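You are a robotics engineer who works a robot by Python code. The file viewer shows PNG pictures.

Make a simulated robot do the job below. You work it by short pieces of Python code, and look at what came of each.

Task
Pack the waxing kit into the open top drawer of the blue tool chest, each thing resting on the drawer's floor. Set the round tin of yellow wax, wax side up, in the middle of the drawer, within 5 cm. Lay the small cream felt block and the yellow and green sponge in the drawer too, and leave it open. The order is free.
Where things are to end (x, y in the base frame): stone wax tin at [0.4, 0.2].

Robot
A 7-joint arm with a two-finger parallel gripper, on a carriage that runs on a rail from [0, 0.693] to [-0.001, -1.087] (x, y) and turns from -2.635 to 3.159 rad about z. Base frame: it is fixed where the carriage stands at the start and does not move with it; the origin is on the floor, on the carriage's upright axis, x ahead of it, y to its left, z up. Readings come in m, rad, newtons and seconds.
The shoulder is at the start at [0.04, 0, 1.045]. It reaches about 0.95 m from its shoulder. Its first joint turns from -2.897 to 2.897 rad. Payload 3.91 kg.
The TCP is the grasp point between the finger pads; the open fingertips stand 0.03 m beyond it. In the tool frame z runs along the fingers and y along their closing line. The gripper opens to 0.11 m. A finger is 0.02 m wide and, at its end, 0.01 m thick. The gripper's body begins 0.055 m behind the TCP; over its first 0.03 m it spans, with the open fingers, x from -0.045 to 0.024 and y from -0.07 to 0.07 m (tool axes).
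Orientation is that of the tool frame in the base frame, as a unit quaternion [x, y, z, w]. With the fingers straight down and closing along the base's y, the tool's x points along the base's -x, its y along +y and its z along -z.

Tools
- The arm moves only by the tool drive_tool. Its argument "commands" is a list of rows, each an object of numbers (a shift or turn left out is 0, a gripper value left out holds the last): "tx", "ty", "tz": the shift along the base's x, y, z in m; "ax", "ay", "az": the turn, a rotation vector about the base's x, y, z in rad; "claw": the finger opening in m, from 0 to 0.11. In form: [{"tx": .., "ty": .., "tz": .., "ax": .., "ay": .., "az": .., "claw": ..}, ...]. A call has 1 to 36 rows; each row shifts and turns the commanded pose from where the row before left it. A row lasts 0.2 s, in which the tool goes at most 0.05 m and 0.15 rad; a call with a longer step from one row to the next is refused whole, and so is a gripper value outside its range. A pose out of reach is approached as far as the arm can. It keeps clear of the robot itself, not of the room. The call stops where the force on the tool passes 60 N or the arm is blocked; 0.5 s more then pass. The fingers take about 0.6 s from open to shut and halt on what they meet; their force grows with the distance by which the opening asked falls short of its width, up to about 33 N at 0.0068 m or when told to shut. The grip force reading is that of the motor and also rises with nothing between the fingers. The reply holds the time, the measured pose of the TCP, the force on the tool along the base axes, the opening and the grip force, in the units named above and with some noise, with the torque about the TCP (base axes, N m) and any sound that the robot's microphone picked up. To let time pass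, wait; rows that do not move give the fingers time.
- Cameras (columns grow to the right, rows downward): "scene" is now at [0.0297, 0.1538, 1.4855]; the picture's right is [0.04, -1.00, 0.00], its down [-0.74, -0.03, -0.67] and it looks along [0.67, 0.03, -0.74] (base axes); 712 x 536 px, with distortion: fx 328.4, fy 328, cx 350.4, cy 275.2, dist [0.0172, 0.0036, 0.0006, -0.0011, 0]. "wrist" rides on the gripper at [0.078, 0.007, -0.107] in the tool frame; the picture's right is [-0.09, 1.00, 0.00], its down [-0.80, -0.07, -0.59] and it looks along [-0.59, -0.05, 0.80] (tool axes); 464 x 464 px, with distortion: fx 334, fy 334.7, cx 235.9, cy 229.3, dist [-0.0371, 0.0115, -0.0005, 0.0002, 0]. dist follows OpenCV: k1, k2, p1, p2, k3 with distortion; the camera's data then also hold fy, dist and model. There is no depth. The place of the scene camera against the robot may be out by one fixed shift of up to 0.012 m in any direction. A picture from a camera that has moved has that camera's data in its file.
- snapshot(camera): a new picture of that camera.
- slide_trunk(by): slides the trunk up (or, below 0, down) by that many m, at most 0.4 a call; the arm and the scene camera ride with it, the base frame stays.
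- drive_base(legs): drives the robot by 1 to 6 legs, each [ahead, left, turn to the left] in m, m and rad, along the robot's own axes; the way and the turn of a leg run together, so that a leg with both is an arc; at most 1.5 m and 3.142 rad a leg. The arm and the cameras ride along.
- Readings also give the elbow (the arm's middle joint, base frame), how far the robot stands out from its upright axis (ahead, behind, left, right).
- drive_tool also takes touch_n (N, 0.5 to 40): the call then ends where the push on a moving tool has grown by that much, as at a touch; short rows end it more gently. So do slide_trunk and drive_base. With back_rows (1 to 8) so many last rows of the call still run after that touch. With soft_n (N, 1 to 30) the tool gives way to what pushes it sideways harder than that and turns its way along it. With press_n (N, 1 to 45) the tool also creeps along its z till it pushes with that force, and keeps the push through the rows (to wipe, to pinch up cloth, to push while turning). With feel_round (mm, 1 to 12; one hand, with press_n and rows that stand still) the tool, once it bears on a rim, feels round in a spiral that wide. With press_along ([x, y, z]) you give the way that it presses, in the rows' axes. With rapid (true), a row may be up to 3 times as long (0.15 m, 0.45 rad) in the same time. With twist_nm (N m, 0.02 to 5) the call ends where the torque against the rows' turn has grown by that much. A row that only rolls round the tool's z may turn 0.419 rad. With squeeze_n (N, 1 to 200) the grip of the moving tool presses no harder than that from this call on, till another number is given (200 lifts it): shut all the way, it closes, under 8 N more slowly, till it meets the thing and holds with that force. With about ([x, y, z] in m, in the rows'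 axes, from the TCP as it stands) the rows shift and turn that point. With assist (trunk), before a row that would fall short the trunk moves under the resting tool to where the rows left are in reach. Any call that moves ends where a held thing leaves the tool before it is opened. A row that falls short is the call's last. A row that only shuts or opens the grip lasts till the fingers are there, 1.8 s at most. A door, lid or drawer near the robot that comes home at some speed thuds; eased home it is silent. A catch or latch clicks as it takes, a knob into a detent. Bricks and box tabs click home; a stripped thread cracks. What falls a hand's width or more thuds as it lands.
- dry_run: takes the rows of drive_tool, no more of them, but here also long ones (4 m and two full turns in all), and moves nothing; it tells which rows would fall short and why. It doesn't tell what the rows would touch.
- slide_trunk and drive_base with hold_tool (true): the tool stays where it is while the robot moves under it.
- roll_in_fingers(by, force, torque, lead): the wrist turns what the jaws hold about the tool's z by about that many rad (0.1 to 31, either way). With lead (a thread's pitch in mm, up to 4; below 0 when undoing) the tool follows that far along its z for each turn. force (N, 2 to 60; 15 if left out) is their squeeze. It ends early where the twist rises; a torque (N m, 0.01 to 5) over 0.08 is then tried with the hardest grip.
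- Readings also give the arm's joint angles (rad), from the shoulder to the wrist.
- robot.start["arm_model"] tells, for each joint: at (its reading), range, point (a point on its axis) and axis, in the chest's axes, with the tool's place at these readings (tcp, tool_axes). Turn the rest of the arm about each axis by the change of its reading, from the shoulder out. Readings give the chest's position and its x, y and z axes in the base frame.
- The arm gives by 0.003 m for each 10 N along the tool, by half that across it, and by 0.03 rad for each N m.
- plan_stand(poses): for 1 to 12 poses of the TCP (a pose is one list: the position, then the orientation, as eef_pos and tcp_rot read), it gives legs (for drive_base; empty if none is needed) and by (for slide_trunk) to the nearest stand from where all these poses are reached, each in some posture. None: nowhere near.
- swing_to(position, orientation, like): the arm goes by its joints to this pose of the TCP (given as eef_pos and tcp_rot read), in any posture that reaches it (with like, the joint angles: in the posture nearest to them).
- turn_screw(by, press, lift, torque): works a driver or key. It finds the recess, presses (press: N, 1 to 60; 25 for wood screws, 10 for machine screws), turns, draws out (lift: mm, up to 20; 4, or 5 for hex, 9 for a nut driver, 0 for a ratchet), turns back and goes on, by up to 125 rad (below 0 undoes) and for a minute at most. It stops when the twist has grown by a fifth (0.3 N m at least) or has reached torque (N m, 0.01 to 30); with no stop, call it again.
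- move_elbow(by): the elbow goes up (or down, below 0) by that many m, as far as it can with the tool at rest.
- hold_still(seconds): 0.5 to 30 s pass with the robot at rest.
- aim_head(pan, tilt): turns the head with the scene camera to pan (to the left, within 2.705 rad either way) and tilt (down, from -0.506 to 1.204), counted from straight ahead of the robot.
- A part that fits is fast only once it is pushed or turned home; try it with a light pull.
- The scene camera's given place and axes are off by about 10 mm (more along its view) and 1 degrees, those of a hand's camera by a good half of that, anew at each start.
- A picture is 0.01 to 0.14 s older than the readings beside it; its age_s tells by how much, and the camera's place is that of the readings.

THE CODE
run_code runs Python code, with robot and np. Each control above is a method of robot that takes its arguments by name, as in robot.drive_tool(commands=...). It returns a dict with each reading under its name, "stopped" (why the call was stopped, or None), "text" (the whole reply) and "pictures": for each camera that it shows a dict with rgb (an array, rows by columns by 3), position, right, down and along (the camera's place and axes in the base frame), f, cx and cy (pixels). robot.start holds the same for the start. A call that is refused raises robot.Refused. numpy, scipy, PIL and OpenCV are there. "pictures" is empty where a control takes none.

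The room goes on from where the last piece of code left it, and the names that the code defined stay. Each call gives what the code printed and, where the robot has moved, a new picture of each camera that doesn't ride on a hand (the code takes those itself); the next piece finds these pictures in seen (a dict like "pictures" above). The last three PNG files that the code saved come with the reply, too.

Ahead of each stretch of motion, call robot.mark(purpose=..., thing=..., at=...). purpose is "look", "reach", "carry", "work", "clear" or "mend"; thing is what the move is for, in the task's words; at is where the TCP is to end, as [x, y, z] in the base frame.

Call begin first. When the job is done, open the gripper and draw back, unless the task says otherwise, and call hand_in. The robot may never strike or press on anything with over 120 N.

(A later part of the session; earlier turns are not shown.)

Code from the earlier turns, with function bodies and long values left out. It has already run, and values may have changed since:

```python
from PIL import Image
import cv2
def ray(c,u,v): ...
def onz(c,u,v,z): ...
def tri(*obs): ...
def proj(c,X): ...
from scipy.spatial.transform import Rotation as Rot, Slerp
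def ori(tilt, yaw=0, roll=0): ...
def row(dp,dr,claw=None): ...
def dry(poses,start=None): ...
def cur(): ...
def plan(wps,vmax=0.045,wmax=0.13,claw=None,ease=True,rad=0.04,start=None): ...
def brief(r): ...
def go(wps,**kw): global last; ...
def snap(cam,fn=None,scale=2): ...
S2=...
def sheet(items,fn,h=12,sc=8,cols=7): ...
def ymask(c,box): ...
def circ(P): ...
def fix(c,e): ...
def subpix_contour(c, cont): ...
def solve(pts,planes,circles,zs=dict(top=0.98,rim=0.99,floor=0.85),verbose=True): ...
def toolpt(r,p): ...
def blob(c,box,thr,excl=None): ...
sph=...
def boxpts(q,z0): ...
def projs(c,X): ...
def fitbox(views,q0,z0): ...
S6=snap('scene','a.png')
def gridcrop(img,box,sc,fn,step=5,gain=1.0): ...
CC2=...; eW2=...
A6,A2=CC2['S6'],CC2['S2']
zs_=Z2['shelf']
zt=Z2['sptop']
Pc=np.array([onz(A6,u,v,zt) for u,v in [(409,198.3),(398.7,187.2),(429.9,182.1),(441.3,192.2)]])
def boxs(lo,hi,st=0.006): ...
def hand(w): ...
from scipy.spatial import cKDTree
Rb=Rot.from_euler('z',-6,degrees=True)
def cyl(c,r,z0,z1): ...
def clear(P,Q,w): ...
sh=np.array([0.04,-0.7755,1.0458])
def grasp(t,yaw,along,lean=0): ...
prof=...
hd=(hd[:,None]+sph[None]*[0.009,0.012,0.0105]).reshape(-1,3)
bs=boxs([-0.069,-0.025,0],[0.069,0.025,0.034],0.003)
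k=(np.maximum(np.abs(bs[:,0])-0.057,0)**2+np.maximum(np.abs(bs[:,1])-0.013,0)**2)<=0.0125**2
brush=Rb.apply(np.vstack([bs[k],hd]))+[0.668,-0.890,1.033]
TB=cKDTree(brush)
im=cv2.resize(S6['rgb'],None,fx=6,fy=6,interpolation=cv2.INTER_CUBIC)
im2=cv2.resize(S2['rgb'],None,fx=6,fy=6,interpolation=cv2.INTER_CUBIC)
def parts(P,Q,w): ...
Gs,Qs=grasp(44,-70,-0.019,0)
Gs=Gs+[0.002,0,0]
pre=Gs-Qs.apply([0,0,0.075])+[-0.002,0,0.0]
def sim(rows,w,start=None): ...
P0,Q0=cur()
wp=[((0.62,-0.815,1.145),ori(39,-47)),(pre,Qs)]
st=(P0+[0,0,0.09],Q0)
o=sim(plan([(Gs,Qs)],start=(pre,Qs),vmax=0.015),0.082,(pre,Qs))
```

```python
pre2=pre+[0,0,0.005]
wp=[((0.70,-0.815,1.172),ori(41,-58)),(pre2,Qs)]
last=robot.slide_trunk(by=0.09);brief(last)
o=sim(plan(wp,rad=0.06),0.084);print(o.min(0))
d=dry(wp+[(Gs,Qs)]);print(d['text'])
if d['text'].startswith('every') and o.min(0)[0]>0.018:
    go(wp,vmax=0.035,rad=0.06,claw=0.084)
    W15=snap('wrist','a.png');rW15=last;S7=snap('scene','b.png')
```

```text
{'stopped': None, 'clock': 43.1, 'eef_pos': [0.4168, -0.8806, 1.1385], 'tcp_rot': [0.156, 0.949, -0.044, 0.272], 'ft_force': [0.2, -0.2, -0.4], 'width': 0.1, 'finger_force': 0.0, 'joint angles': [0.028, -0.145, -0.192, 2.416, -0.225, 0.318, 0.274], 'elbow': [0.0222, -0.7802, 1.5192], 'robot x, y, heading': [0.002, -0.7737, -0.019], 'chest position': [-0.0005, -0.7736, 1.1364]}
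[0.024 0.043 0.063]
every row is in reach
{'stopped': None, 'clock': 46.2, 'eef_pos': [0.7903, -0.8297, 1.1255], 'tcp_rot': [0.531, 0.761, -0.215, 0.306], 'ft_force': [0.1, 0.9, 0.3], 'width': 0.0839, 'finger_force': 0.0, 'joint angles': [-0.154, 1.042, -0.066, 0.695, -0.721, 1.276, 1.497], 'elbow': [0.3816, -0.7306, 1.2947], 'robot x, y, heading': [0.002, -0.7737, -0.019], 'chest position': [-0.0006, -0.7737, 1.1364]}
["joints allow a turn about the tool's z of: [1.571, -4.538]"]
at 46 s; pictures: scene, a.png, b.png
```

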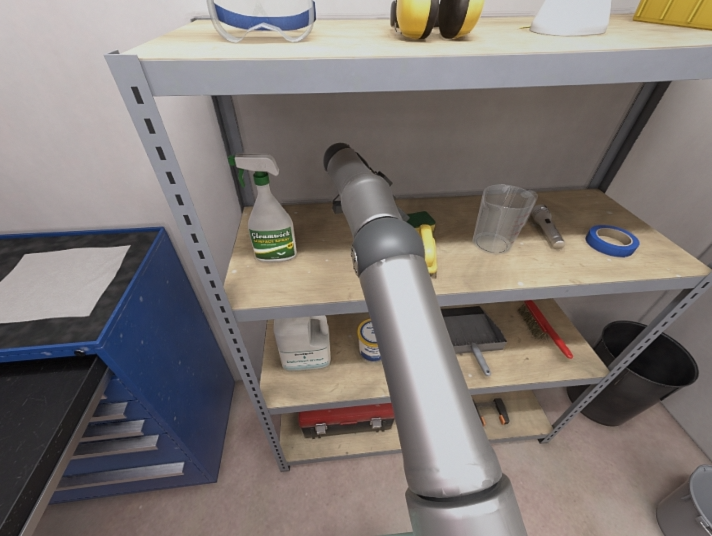

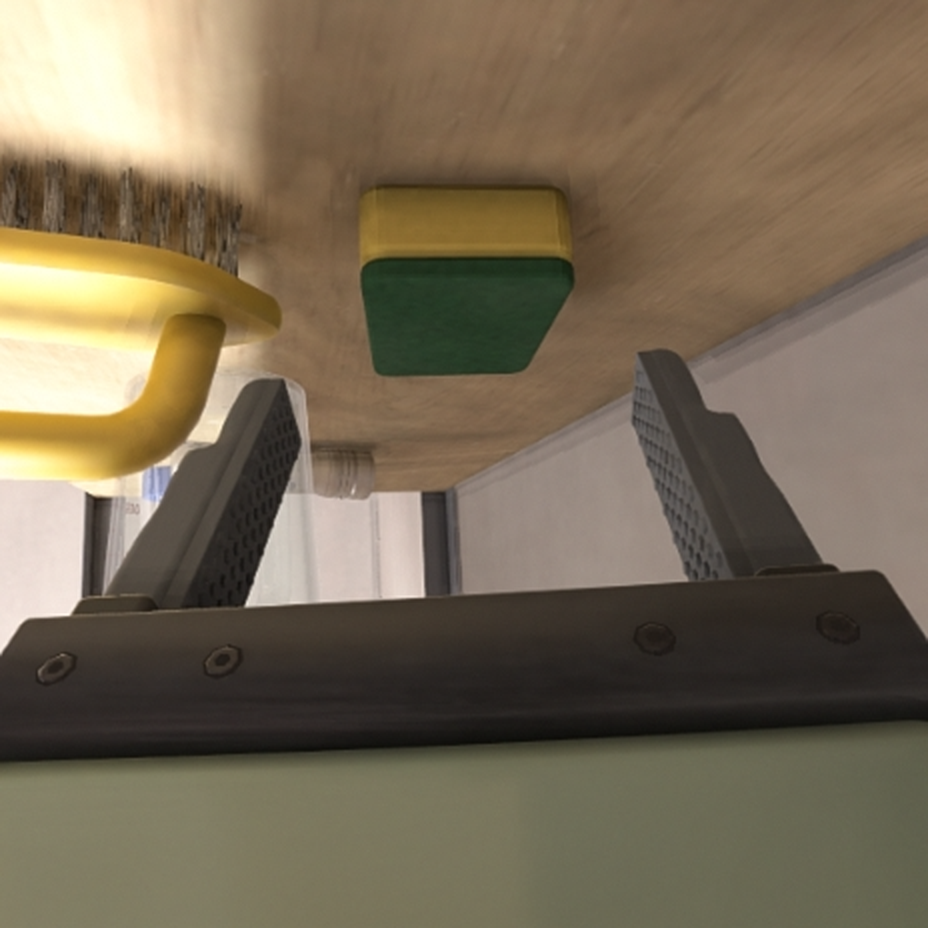

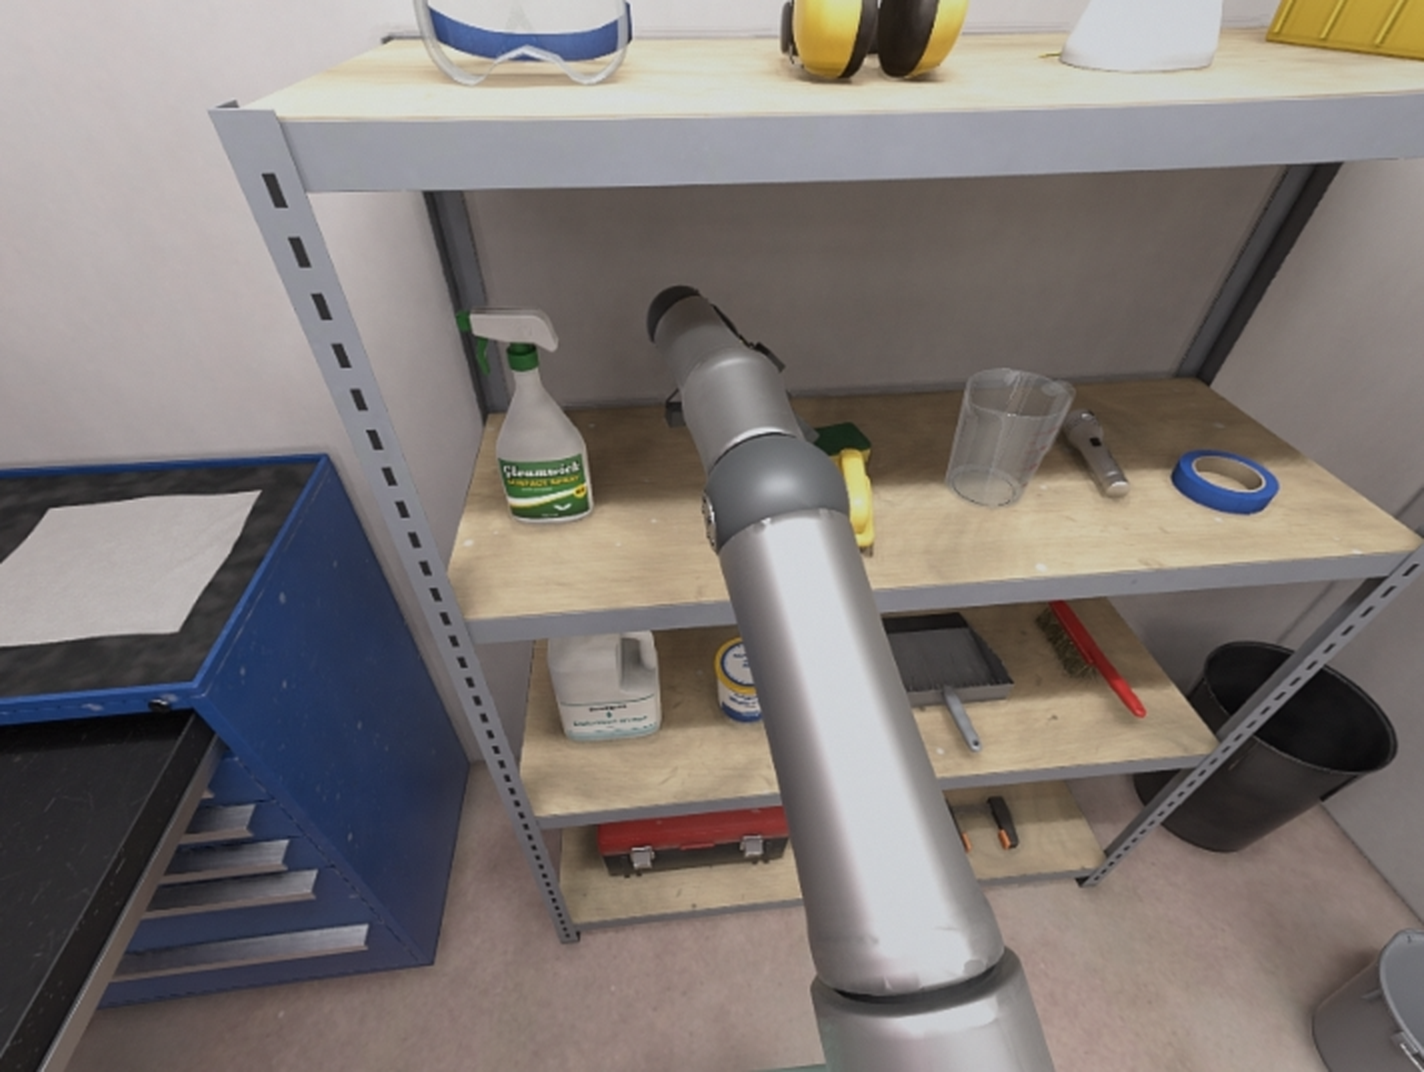

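```python
W15f=fix(W15,eW2)
im=cv2.resize(W15['rgb'],None,fx=3,fy=3,interpolation=cv2.INTER_CUBIC)
for u,v in projs(W15f,brush[brush[:,0]>0.67][::3]): cv2.circle(im,(int(u*3+1),int(v*3+1)),1,(255,0,0),-1)
for z in (zs_,zt):
    pp=projs(W15f,np.c_[Pc[:,:2],[z]*4]);cv2.polylines(im,[(pp*3+1).astype(np.int32)],True,(0,255,255),1)
Image.fromarray(im[150:850,0:1100]).save('a.png')
w15=[(179.5,132),(287.5,132),(263.5,187),(186.5,188)]
s6=[(409,198.3),(398.7,187.2),(429.9,182.1),(441.3,192.2)]
for a,b in zip(w15,s6): print(tri((W15f,*a),(A6,*b)))
for z in (1.055,1.06,1.064):
    Pw=np.array([onz(W15f,u,v,z) for u,v in w15]);print(z,Pw.mean(0).round(4),[(np.linalg.norm(Pw[(i+1)%4]-Pw[i]).round(4),np.degrees(np.arctan2(*(Pw[(i+1)%4]-Pw[i])[1::-1])).round(1)) for i in range(4)])
print('bottom',tri((W15f,181,93),(A6,408,208.2)))
```

```text
(array([ 0.7792, -0.8693,  1.0625]), [0.0004, 0.0004])
(array([ 0.8389, -0.8552,  1.0638]), [0.0, 0.0])
(array([ 0.8591, -0.9469,  1.0658]), [0.002, 0.002])
(array([ 0.7962, -0.9592,  1.0664]), [0.0005, 0.0005])
1.055 [ 0.8269 -0.9348  1.055 ] [(np.float64(0.0676), np.float64(10.1)), (np.float64(0.1183), np.float64(-75.9)), (np.float64(0.0747), np.float64(-171.5)), (np.float64(0.1159), np.float64(100.7))]
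1.06 [ 0.823  -0.9219  1.06  ] [(np.float64(0.064), np.float64(10.1)), (np.float64(0.112), np.float64(-75.9)), (np.float64(0.0708), np.float64(-171.5)), (np.float64(0.1097), np.float64(100.7))]
1.064 [ 0.8199 -0.9116  1.064 ] [(np.float64(0.0611), np.float64(10.1)), (np.float64(0.1069), np.float64(-75.9)), (np.float64(0.0676), np.float64(-171.5)), (np.float64(0.1048), np.float64(100.7))]
bottom (array([ 0.7803, -0.8712,  1.0348]), [0.0016, 0.0016])
at 46 s; pictures: a.png
```

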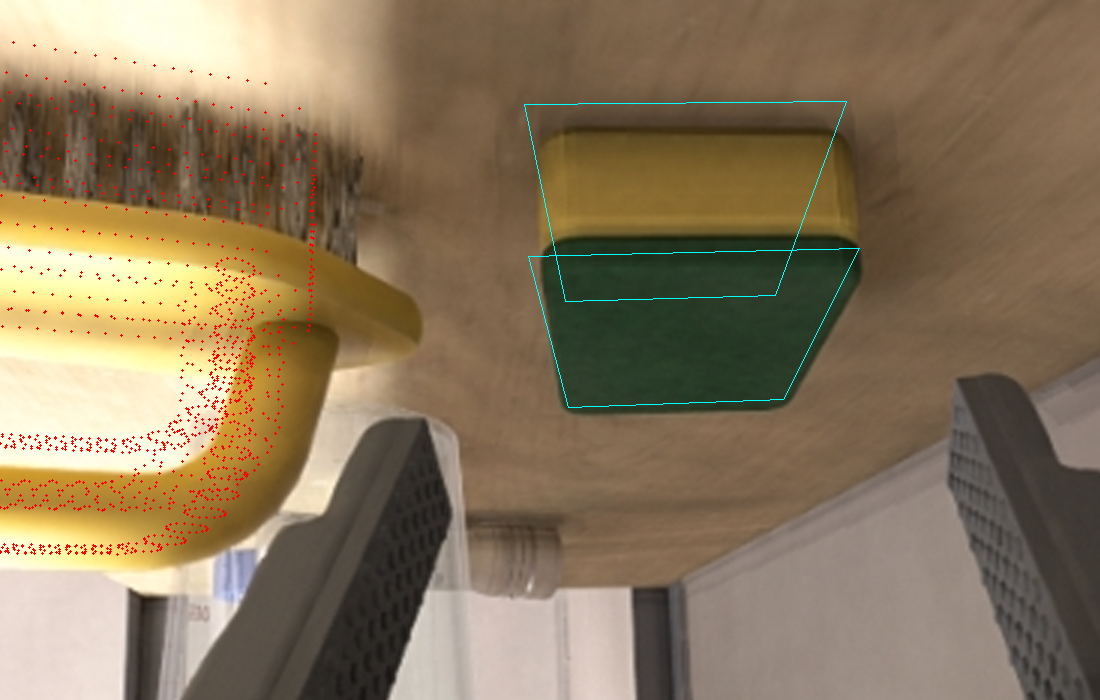

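```python
gridcrop(W15['rgb'].astype(float),(0,70,160,250),6,'b.png',step=10)
o0=np.array([0.668,-0.890,1.033])
def local(P): return Rb.inv().apply(P-o0)
def onplane(c,u,v,yl=0):
    o,d=ray(c,u,v);ol=local(o);dl=Rb.inv().apply(d);return (ol+dl*(yl-ol[1])/dl[1]).round(4)
print('nose',onplane(W15f,141,158),'post',onplane(W15f,111.5,163),onplane(W15f,103,195),onplane(W15f,88,222),onplane(W15f,65,238),onplane(W15f,10,239))
print('inner',onplane(W15f,80,170),onplane(W15f,70,200),onplane(W15f,30,207))
for z in (1.056,):
    print('lower edge',[local(onz(W15f,u,v,z)).round(3) for u,v in [(5,113),(60,119),(90,126),(120,139),(137,148)]])
print('S6 outline',[local(onz(A6,u,v,1.064)).round(3) for u,v in [(421,237),(417,222),(414.3,210),(416,205.5),(421.5,201.5)]])
```

```text
nose [0.0912 0.     0.0336] post [0.0738 0.     0.0385] [0.0692 0.     0.0587] [0.0613 0.     0.0751] [0.0495 0.     0.0844] [0.0232 0.     0.0851]
inner [0.0564 0.     0.0443] [0.0516 0.     0.0626] [0.0318 0.     0.0674]
lower edge [array([0.021, 0.018, 0.023]), array([0.047, 0.018, 0.023]), array([0.061, 0.014, 0.023]), array([0.079, 0.001, 0.023]), array([ 0.09 , -0.01 ,  0.023])]
S6 outline [array([-0.061,  0.028,  0.031]), array([-0.002,  0.028,  0.031]), array([0.05 , 0.027, 0.031]), array([0.071, 0.02 , 0.031]), array([0.091, 0.003, 0.031])]
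at 46 s; pictures: b.png
```

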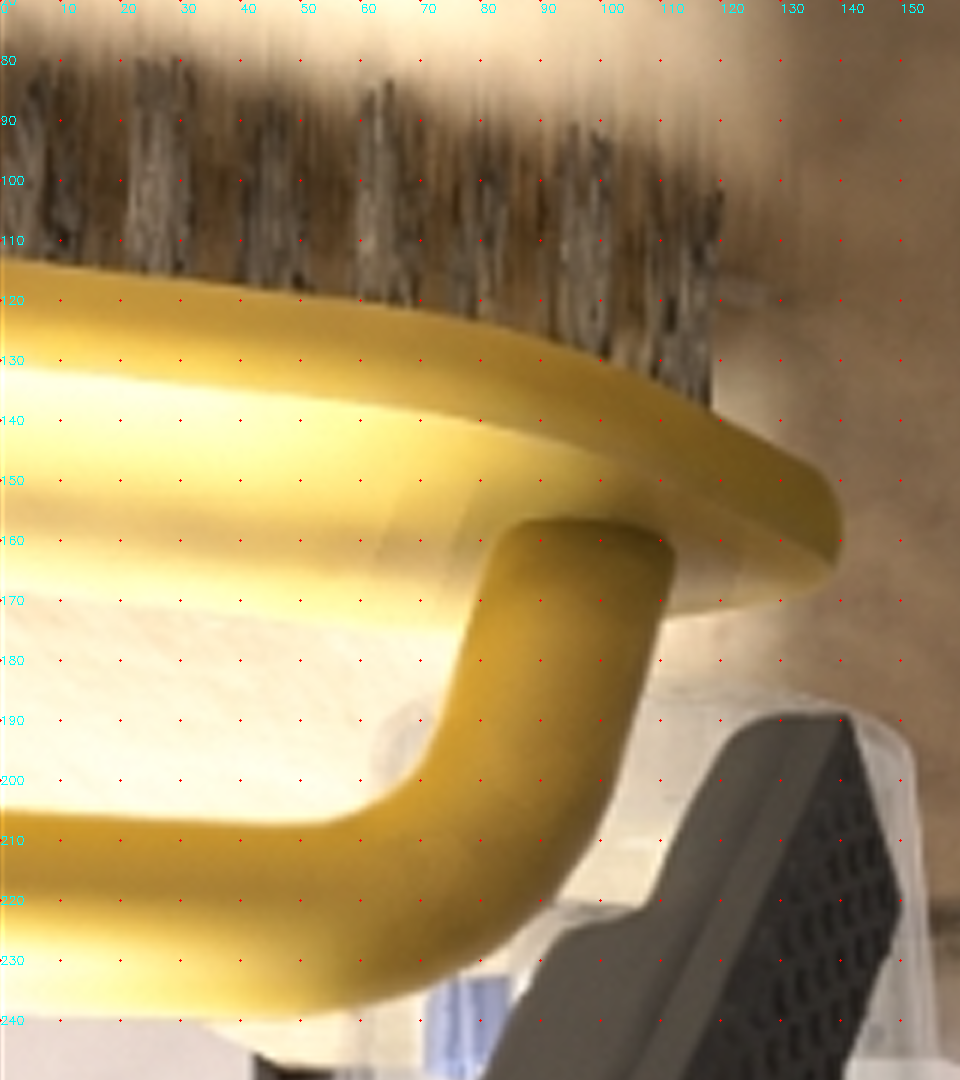

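```python
xs=np.arange(-0.069,0.0925,0.002);hw=np.interp(xs,[-0.069,-0.06,0.05,0.071,0.085,0.092],[0.02,0.027,0.027,0.02,0.009,0.001])
bs=np.array([[x,y,z] for x,h in zip(xs,hw) for y in np.linspace(-h,h,9) for z in ((0.024,0.03,0.036) if x>0.078 else (0.0,0.008,0.016,0.024,0.03,0.036))])
cl=np.array([(0.065,0.036),(0.0605,0.06),(0.053,0.071),(0.04,0.075),(-0.036,0.074),(-0.05,0.066),(-0.055,0.036)])
tt=np.linspace(0,6,80);cl=np.c_[np.interp(tt,range(7),cl[:,0]),np.zeros(80),np.interp(tt,range(7),cl[:,1])]
hd=(cl[:,None]+sph[None]*[0.009,0.012,0.0095]).reshape(-1,3)
brush=Rb.apply(np.vstack([bs,hd]))+o0;TB=cKDTree(brush)
sc=np.array([0.8187,-0.908]);ax=np.array([np.cos(np.radians(-77.5)),np.sin(np.radians(-77.5))])
sp=Rot.from_euler('z',-77.5,degrees=True).apply(boxs([-0.048,-0.031,0],[0.048,0.031,0.031],0.003))+[*sc,1.033]
sh=np.array([0.0395,-0.7745,1.1364])
res=[]
for t in (40,44,48):
  for yaw in (-68,-71,-74,-77):
    for al in (-0.018,-0.024,-0.03):
      for lat in (0,0.002,0.004):
        for w_ in (0.072,0.076):
          G,Q=grasp(t,yaw,al,0);G=G+lat*Q.apply([0,1,0]);wr=G-Q.apply([0,0,0.2055]);rc=np.linalg.norm(wr-sh)
          if rc>0.737: continue
          L=Q.inv().apply(sp-G);m=(np.abs(L[:,0])<0.012)&(L[:,2]<0.032)
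          gap=w_/2-np.abs(L[m,1]).max()
          pr=parts(G,Q,w_);res.append((min(pr['fing'],pr['body']),round(gap,4),t,yaw,al,lat,w_,round(rc,3),pr))
for r_ in sorted([x for x in res if x[1]>0.002],key=lambda x:-x[0])[:14]: print(r_)
```

```text
(0.005, np.float64(0.004), 48, -74, -0.03, 0, 0.072, np.float64(0.732), {'fing': 0.005, 'body': 0.026, 'cam': 0.115})
(0.005, np.float64(0.004), 48, -74, -0.03, 0.002, 0.076, np.float64(0.734), {'fing': 0.005, 'body': 0.027, 'cam': 0.117})
(0.004, np.float64(0.004), 44, -74, -0.03, 0, 0.072, np.float64(0.735), {'fing': 0.004, 'body': 0.024, 'cam': 0.115})
(0.004, np.float64(0.0028), 48, -71, -0.03, 0, 0.072, np.float64(0.724), {'fing': 0.004, 'body': 0.023, 'cam': 0.111})
(0.004, np.float64(0.0028), 48, -71, -0.03, 0.002, 0.076, np.float64(0.725), {'fing': 0.004, 'body': 0.024, 'cam': 0.112})
(0.003, np.float64(0.0032), 40, -71, -0.03, 0, 0.072, np.float64(0.732), {'fing': 0.003, 'body': 0.02, 'cam': 0.11})
(0.003, np.float64(0.0032), 40, -71, -0.03, 0.002, 0.076, np.float64(0.734), {'fing': 0.003, 'body': 0.021, 'cam': 0.112})
(0.003, np.float64(0.0025), 44, -71, -0.024, 0, 0.072, np.float64(0.728), {'fing': 0.003, 'body': 0.018, 'cam': 0.106})
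(0.003, np.float64(0.0028), 44, -71, -0.024, 0.002, 0.076, np.float64(0.73), {'fing': 0.003, 'body': 0.019, 'cam': 0.107})
(0.003, np.float64(0.0028), 44, -71, -0.03, 0, 0.072, np.float64(0.727), {'fing': 0.003, 'body': 0.021, 'cam': 0.111})
(0.003, np.float64(0.0028), 44, -71, -0.03, 0.002, 0.076, np.float64(0.729), {'fing': 0.003, 'body': 0.022, 'cam': 0.112})
(0.003, np.float64(0.006), 44, -74, -0.03, 0, 0.076, np.float64(0.735), {'fing': 0.003, 'body': 0.024, 'cam': 0.115})
(0.003, np.float64(0.0025), 48, -71, -0.024, 0, 0.072, np.float64(0.724), {'fing': 0.003, 'body': 0.019, 'cam': 0.106})
(0.003, np.float64(0.0028), 48, -71, -0.024, 0.002, 0.076, np.float64(0.726), {'fing': 0.003, 'body': 0.02, 'cam': 0.107})
at 46 s; pictures: none, as the robot has not moved
```

```python
res=[]
for t in (44,48,52):
  for yaw in (-72,-75,-78):
    for al in (-0.031,-0.035,-0.039):
      for lat in (0,0.0015):
        for w_ in (0.072,):
          G,Q=grasp(t,yaw,al,0);G=G+lat*Q.apply([0,1,0]);wr=G-Q.apply([0,0,0.2055]);rc=np.linalg.norm(wr-sh)
          if rc>0.738: continue
          L=Q.inv().apply(sp-G);m=(np.abs(L[:,0])<0.012)&(L[:,2]<0.032)
          gap=w_/2-np.abs(L[m,1]).max()
          h=hand(w_);d_=TB.query(Q.apply(h)+G)[0];i=d_.argmin()
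          res.append((round(float(d_[i]),4),round(float(gap),4),t,yaw,al,lat,w_,round(float(rc),3),h[i].round(3).tolist(),G.round(4).tolist()))
for r_ in sorted(res,key=lambda x:-x[0])[:18]: print(r_)
```

```text
(0.011, 0.0027, 52, -75, -0.039, 0.0015, 0.072, 0.732, [-0.01, -0.054, 0.005], [0.808, -0.8558, 1.0633])
(0.0104, 0.0027, 48, -75, -0.039, 0.0015, 0.072, 0.735, [-0.01, -0.054, 0.005], [0.8082, -0.8566, 1.0645])
(0.0097, 0.0042, 52, -75, -0.039, 0, 0.072, 0.731, [-0.01, -0.054, 0.005], [0.8066, -0.8562, 1.0633])
(0.0095, 0.0019, 52, -72, -0.039, 0.0015, 0.072, 0.723, [-0.01, -0.054, 0.005], [0.8073, -0.856, 1.0633])
(0.0091, 0.0042, 48, -75, -0.039, 0, 0.072, 0.734, [-0.01, -0.054, 0.005], [0.8068, -0.857, 1.0645])
(0.0089, 0.0016, 48, -72, -0.039, 0.0015, 0.072, 0.727, [-0.01, -0.054, 0.005], [0.8076, -0.8567, 1.0645])
(0.0088, 0.0028, 52, -75, -0.035, 0.0015, 0.072, 0.733, [-0.01, -0.054, 0.005], [0.8089, -0.8597, 1.0633])
(0.0085, 0.0042, 44, -75, -0.039, 0, 0.072, 0.737, [-0.01, -0.054, 0.005], [0.807, -0.8578, 1.0655])
(0.0084, 0.0019, 44, -72, -0.039, 0.0015, 0.072, 0.73, [-0.01, -0.054, 0.005], [0.8078, -0.8576, 1.0655])
(0.0082, 0.0028, 48, -75, -0.035, 0.0015, 0.072, 0.736, [-0.01, -0.054, 0.005], [0.8091, -0.8605, 1.0645])
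(0.0081, 0.0034, 52, -72, -0.039, 0, 0.072, 0.722, [-0.01, -0.054, 0.005], [0.8059, -0.8564, 1.0633])
(0.0076, 0.0031, 48, -72, -0.039, 0, 0.072, 0.725, [-0.01, -0.054, 0.005], [0.8061, -0.8572, 1.0645])
(0.0076, 0.0043, 52, -75, -0.035, 0, 0.072, 0.731, [-0.01, -0.054, 0.005], [0.8075, -0.8601, 1.0633])
(0.0075, 0.0017, 52, -72, -0.035, 0.0015, 0.072, 0.724, [-0.01, -0.054, 0.005], [0.8082, -0.8599, 1.0633])
(0.0073, 0.0017, 48, -72, -0.035, 0.0015, 0.072, 0.727, [-0.01, -0.054, 0.005], [0.8084, -0.8606, 1.0645])
(0.0071, 0.0028, 52, -75, -0.031, 0.0015, 0.072, 0.733, [-0.01, -0.054, 0.005], [0.8098, -0.8636, 1.0633])
(0.007, 0.0034, 44, -72, -0.039, 0, 0.072, 0.729, [-0.01, -0.054, 0.005], [0.8064, -0.858, 1.0655])
(0.0069, 0.0043, 48, -75, -0.035, 0, 0.072, 0.734, [-0.01, -0.054, 0.005], [0.8077, -0.8609, 1.0645])
at 46 s; pictures: none, as the robot has not moved
```

```python
Gs,Qs=grasp(48,-75,-0.033,0);Gs=Gs+0.001*Qs.apply([0,1,0]);print(Gs)
via=Gs-Qs.apply([0,0,0.035])
wp=[(via,Qs),(Gs,Qs)]
o=sim(plan(wp,vmax=0.015,rad=0.015),0.073);print(o[:,0],o.min(0))
d=dry(wp);print(d['text'])
if d['text'].startswith('every') and o.min(0)[0]>=0.005:
    robot.mark(purpose='reach',thing='yellow and green sponge',at=[round(float(x),3) for x in Gs])
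    go(wp,vmax=0.013,rad=0.015,claw=0.073)
    W16=snap('wrist','a.png');rW16=last
```

```text
[ 0.8090613  -0.8626026   1.06450537]
[0.029 0.028 0.027 0.024 0.022 0.02  0.017 0.014 0.013 0.012 0.011 0.009
 0.008 0.006] [0.006 0.045 0.004]
every row is in reach
{'stopped': None, 'clock': 47.9, 'eef_pos': [0.8094, -0.8608, 1.0645], 'tcp_rot': [0.555, 0.725, -0.247, 0.325], 'ft_force': [-0.2, 0.1, -0.5], 'width': 0.0728, 'finger_force': 0.0, 'joint angles': [-0.129, 1.241, -0.12, 0.496, -0.738, 1.306, 1.555], 'elbow': [0.4091, -0.7362, 1.225], 'robot x, y, heading': [0.002, -0.7737, -0.019], 'chest position': [-0.0004, -0.7737, 1.1364]}
["joints allow a turn about the tool's z of: [1.396, -4.538]"]
at 48 s; pictures: scene, a.png
```

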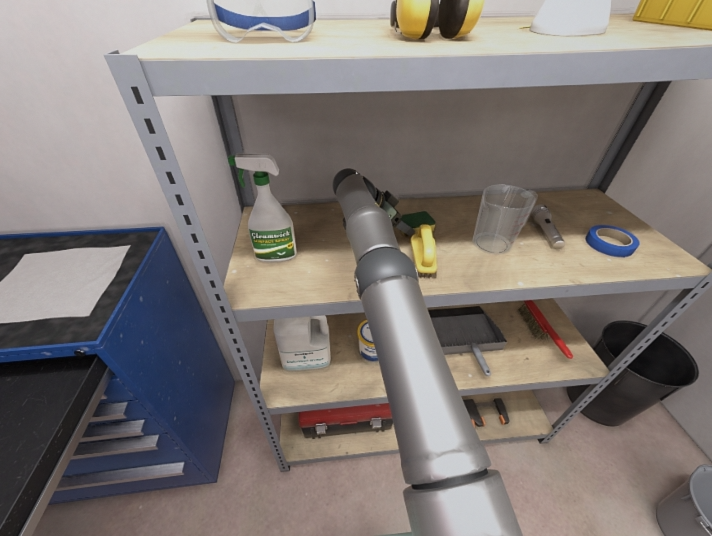

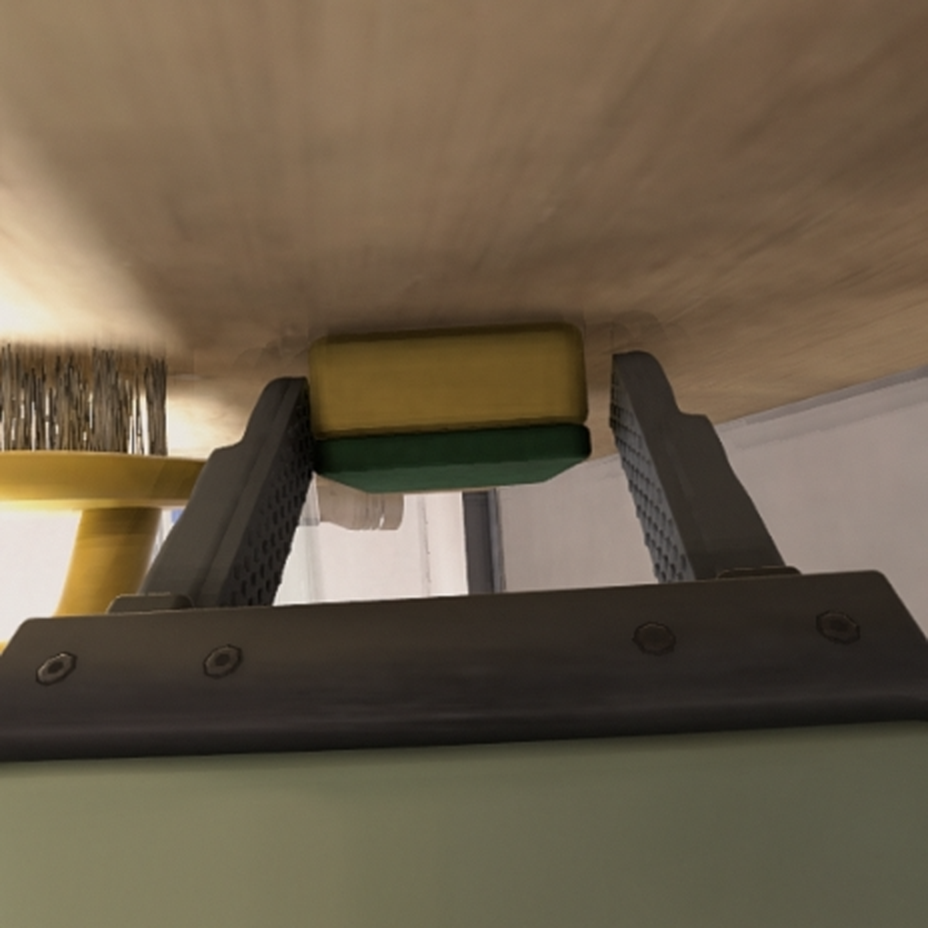

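```python
adv=np.r_[ax*0.006,-0.001]
print(robot.dry_run(commands=[row(adv,[0,0,0])])['text'])
P0,Q0=cur();print(parts(P0,Q0,0.073),parts(P0+adv,Q0,0.067))
last=robot.drive_tool(commands=[row(adv*0.5,[0,0,0],0.069),row(adv*0.5,[0,0,0],0.066),row([0,0,0],[0,0,0],0.040)],squeeze_n=25);brief(last)
W17=snap('wrist','a.png');rGs=last
```

```text
every row is in reach
{'fing': 0.008, 'body': 0.031, 'cam': 0.122} {'fing': 0.008, 'body': 0.026, 'cam': 0.117}
{'stopped': None, 'clock': 49.8, 'eef_pos': [0.8117, -0.8668, 1.0643], 'tcp_rot': [0.557, 0.724, -0.247, 0.324], 'ft_force': [-0.4, 0.3, 0.8], 'width': 0.0406, 'finger_force': 5.3, 'joint angles': [-0.12, 1.25, -0.12, 0.478, -0.737, 1.304, 1.546], 'elbow': [0.4085, -0.7408, 1.2189], 'robot x, y, heading': [0.002, -0.7738, -0.019], 'chest position': [-0.0005, -0.7736, 1.1364]}
["joints allow a turn about the tool's z of: [1.396, -4.538]"]
at 50 s; pictures: scene, a.png
```

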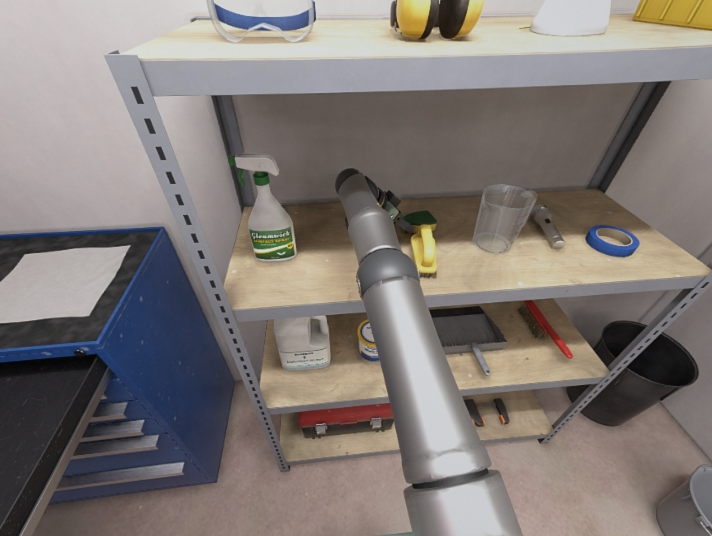

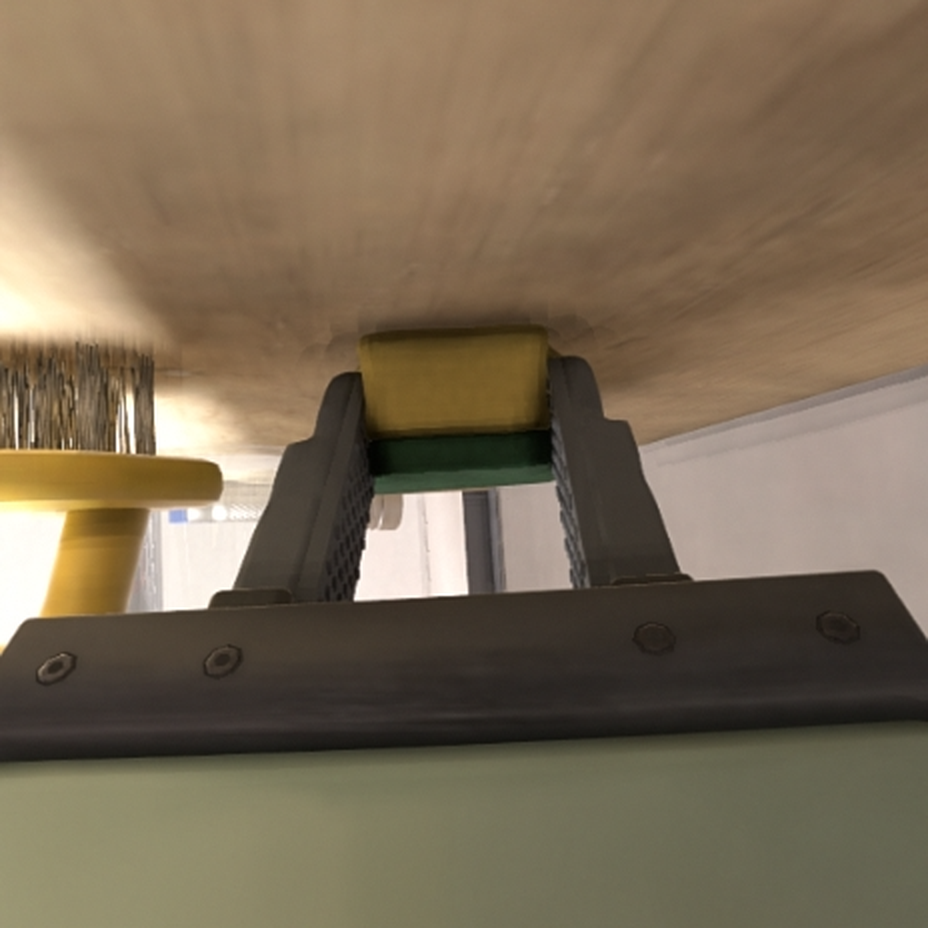

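```python
P0,Q0=cur()
spT=Q0.inv().apply(np.vstack([sp,sp-[0,0,0.008]])-P0)
print('drawer front top',tri((CC2['S0'],526,440),(CC2['S2'],432,364),(CC2['S5'],692,456)))
def sim2(rows,w,start=None):
    P,Q=start if start is not None else cur();out=[]
    for r_ in rows:
        P=P+np.array([r_['tx'],r_['ty'],r_['tz']]);Q=Rot.from_rotvec(np.array([r_['ax'],r_['ay'],r_['az']]))*Q
        S_=Q.apply(spT)+P;H=np.vstack([Q.apply(hand(w))+P,S_])
        post=np.linalg.norm(H[:,:2]-[0.565,-0.43],axis=1).min()-0.03
        inn=H[H[:,0]>0.53]
        out.append([*P,*clear(P,Q,w)[:2],TB.query(S_)[0].min(),post,(inn[:,2].min()-1.033) if len(inn) else 1])
    return np.array(out,float).round(3)
wpo=[((0.800,-0.842,1.135),ori(48,-74)),((0.73,-0.805,1.185),ori(48,-62)),((0.50,-0.70,1.16),ori(48,-15)),((0.385,-0.49,1.08),ori(48,25))]
rows=plan(wpo,vmax=0.038,wmax=0.12,rad=0.05)
np.set_printoptions(suppress=True,linewidth=150)
print(len(rows));print(sim2(rows,0.041))
print(robot.dry_run(commands=rows)['text'])
off=np.array([0,-0.524,0])
print(dry(wpo+[(np.array([0.395,0.035,1.0])+off,ori(48,25)),(np.array([0.41,0.04,0.86])+off,ori(48,25))])['text'])
```

```text
drawer front top (array([ 0.1915, -0.1149,  0.9243]), [0.0017, 0.0039, 0.0023])
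19
[[ 0.809 -0.861  1.082  0.026  0.071  0.024  0.247  0.01 ]
 [ 0.802 -0.848  1.116  0.035  0.057  0.021  0.233  0.044]
 [ 0.784 -0.834  1.144  0.043  0.039  0.03   0.212  0.072]
 [ 0.758 -0.82   1.165  0.05   0.033  0.026  0.19   0.092]
 [ 0.728 -0.805  1.178  0.063  0.052  0.027  0.163  0.105]
 [ 0.696 -0.789  1.181  0.073  0.09   0.027  0.136  0.109]
 [ 0.662 -0.774  1.178  0.08   0.103  0.031  0.127  0.105]
 [ 0.629 -0.759  1.174  0.09   0.122  0.042  0.141  0.101]
 [ 0.595 -0.743  1.17   0.105  0.135  0.056  0.165  0.098]
 [ 0.562 -0.728  1.167  0.125  0.15   0.076  0.168  0.094]
 [ 0.529 -0.712  1.163  0.148  0.173  0.097  0.173  0.09 ]
 [ 0.501 -0.691  1.156  0.173  0.195  0.124  0.165  0.083]
 [ 0.48  -0.663  1.146  0.202  0.199  0.158  0.15   0.073]
 [ 0.463 -0.632  1.134  0.233  0.205  0.197  0.139  0.062]
 [ 0.445 -0.6    1.122  0.267  0.217  0.239  0.112  0.05 ]
 [ 0.428 -0.569  1.11   0.3    0.232  0.282  0.081  1.   ]
 [ 0.411 -0.537  1.098  0.325  0.24   0.326  0.064  1.   ]
 [ 0.394 -0.506  1.086  0.353  0.253  0.371  0.067  1.   ]
 [ 0.385 -0.49   1.08   0.367  0.261  0.393  0.07   1.   ]]
every row is in reach
every row is in reach
at 50 s; pictures: scene
```

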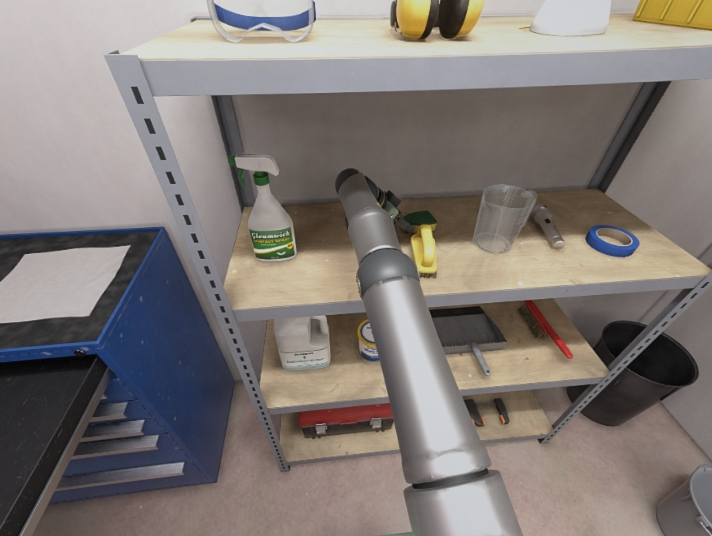

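```python
wpo=[((0.802,-0.852,1.148),ori(48,-74)),((0.73,-0.828,1.188),ori(48,-62)),((0.50,-0.71,1.16),ori(48,-15)),((0.385,-0.49,1.08),ori(48,25))]
rows=plan(wpo,vmax=0.036,wmax=0.12,rad=0.05)
o=sim2(rows,0.041);print(o[:,3:].min(0))
d=robot.dry_run(commands=rows);print(d['text'])
if d['text'].startswith('every') and o[:,3:6].min()>0.018:
    robot.mark(purpose='carry',thing='yellow and green sponge',at=[0.41,0.04,0.868])
    last=robot.drive_tool(commands=rows);brief(last);print(last['stands out'])
    W18=snap('wrist','a.png');S8=snap('scene')
```

```text
[0.025 0.048 0.022 0.064 0.009]
every row is in reach
{'stopped': None, 'clock': 54.5, 'eef_pos': [0.3846, -0.4919, 1.081], 'tcp_rot': [-0.198, 0.892, 0.086, 0.397], 'ft_force': [0.1, 0.1, -0.8], 'width': 0.0408, 'finger_force': 5.2, 'joint angles': [-0.611, 0.122, 0.234, 2.48, -2.257, 0.401, 2.541], 'elbow': [0.1024, -0.7203, 1.507], 'robot x, y, heading': [0.002, -0.7738, -0.019], 'chest position': [-0.0007, -0.773, 1.1348]}
["joints allow a turn about the tool's z of: [0.524, -6.109]"]
[0.418, 0.209, 1.678, 0.525]
at 54 s; pictures: scene, a.png
```

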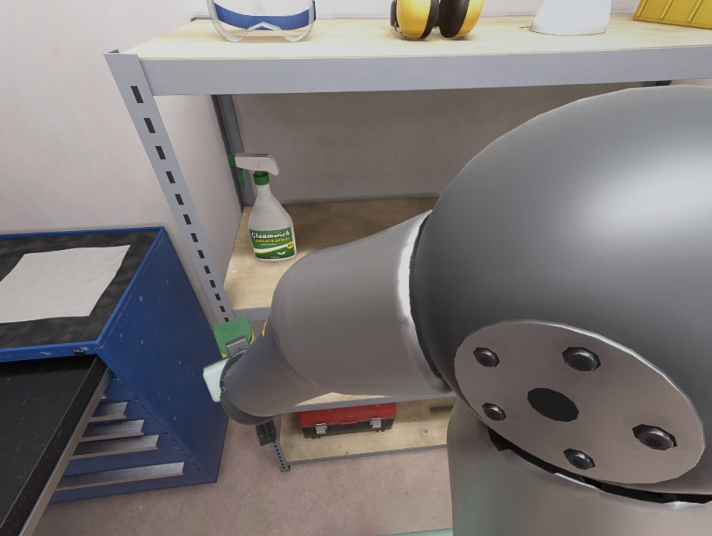

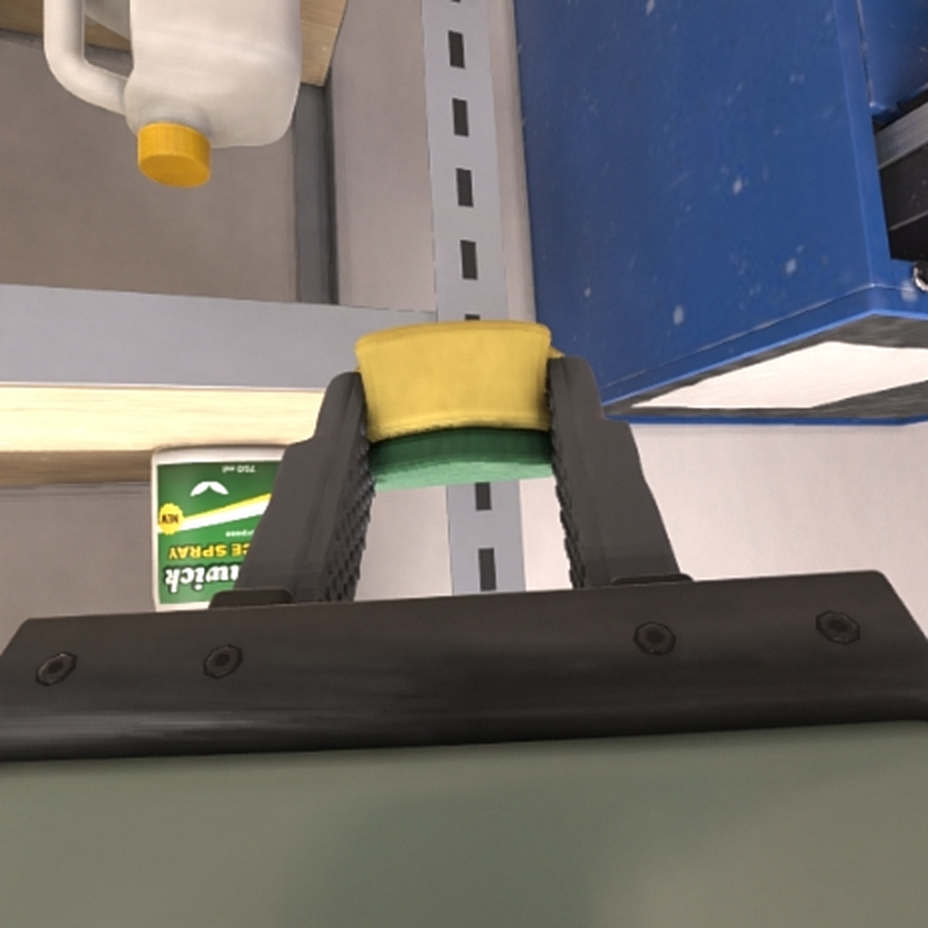

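```python
last=robot.drive_base(legs=[[0,0.524,0.019]]);brief(last)
W19=snap('wrist','a.png')
```

```text
{'stopped': None, 'clock': 57.7, 'eef_pos': [0.3818, 0.0412, 1.081], 'tcp_rot': [-0.204, 0.89, 0.089, 0.397], 'ft_force': [-0.3, -1.0, 0.1], 'width': 0.0408, 'finger_force': 5.2, 'joint angles': [-0.609, 0.124, 0.236, 2.48, -2.257, 0.403, 2.541], 'elbow': [0.1033, -0.1924, 1.5076], 'robot x, y, heading': [-0.0001, -0.2444, -0.009], 'chest position': [-0.0, -0.2459, 1.1348]}
at 58 s; pictures: scene, a.png
```

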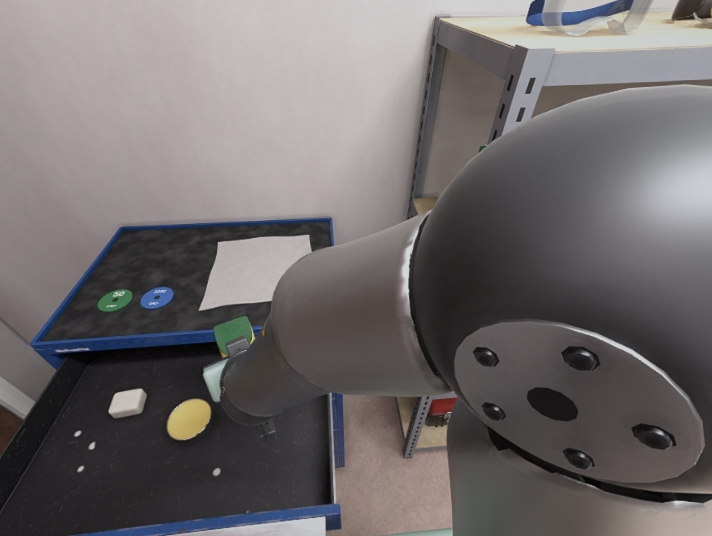

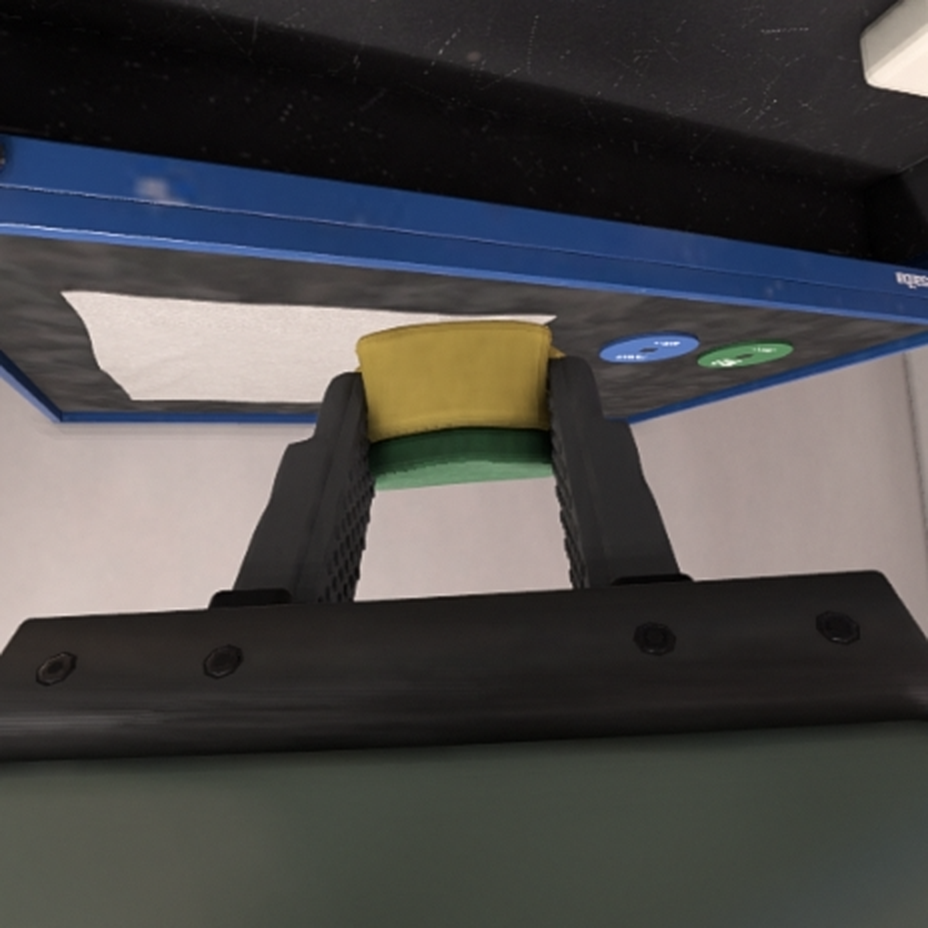

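```python
Qp=ori(48,25.7)
wp=[((0.405,0.045,0.884),Qp)]
d=dry(wp+[((0.405,0.045,0.866),Qp)]);print(d['text'])
if d['text'].startswith('every'):
    robot.mark(purpose='carry',thing='yellow and green sponge',at=[0.405,0.045,0.87])
    go(wp,vmax=0.035)
    W20=snap('wrist','b.png')
    if last['stopped'] is None:
        dz=last['eef_pos'][2]-0.869
        last=robot.drive_tool(commands=[row([0,0,-dz/4],[0,0,0]) for _ in range(4)],touch_n=2.0);brief(last)
        W21=snap('wrist','a.png')
```

```text
every row is in reach
{'stopped': None, 'clock': 59.5, 'eef_pos': [0.4042, 0.0434, 0.8833], 'tcp_rot': [-0.204, 0.89, 0.089, 0.397], 'ft_force': [0.8, 0.0, 0.7], 'width': 0.0407, 'finger_force': 5.0, 'joint angles': [-0.204, 0.904, 0.604, 2.405, -2.662, 1.054, 2.621], 'elbow': [0.3462, -0.1598, 1.3451], 'robot x, y, heading': [-0.0001, -0.244, -0.009], 'chest position': [0.0007, -0.2457, 1.1337]}
["joints allow a turn about the tool's z of: [1.571, -6.283]"]
{'stopped': None, 'clock': 60.8, 'eef_pos': [0.4043, 0.0451, 0.8701], 'tcp_rot': [-0.204, 0.89, 0.089, 0.397], 'ft_force': [-0.1, 0.2, 0.9], 'width': 0.0408, 'finger_force': 5.6, 'joint angles': [-0.215, 0.948, 0.59, 2.384, -2.681, 1.079, 2.625], 'elbow': [0.3558, -0.1592, 1.3291], 'robot x, y, heading': [-0.0001, -0.244, -0.009], 'chest position': [0.0005, -0.2457, 1.1337]}
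["joints allow a turn about the tool's z of: [1.571, -6.283]"]
at 61 s; pictures: scene, b.png, a.png
```

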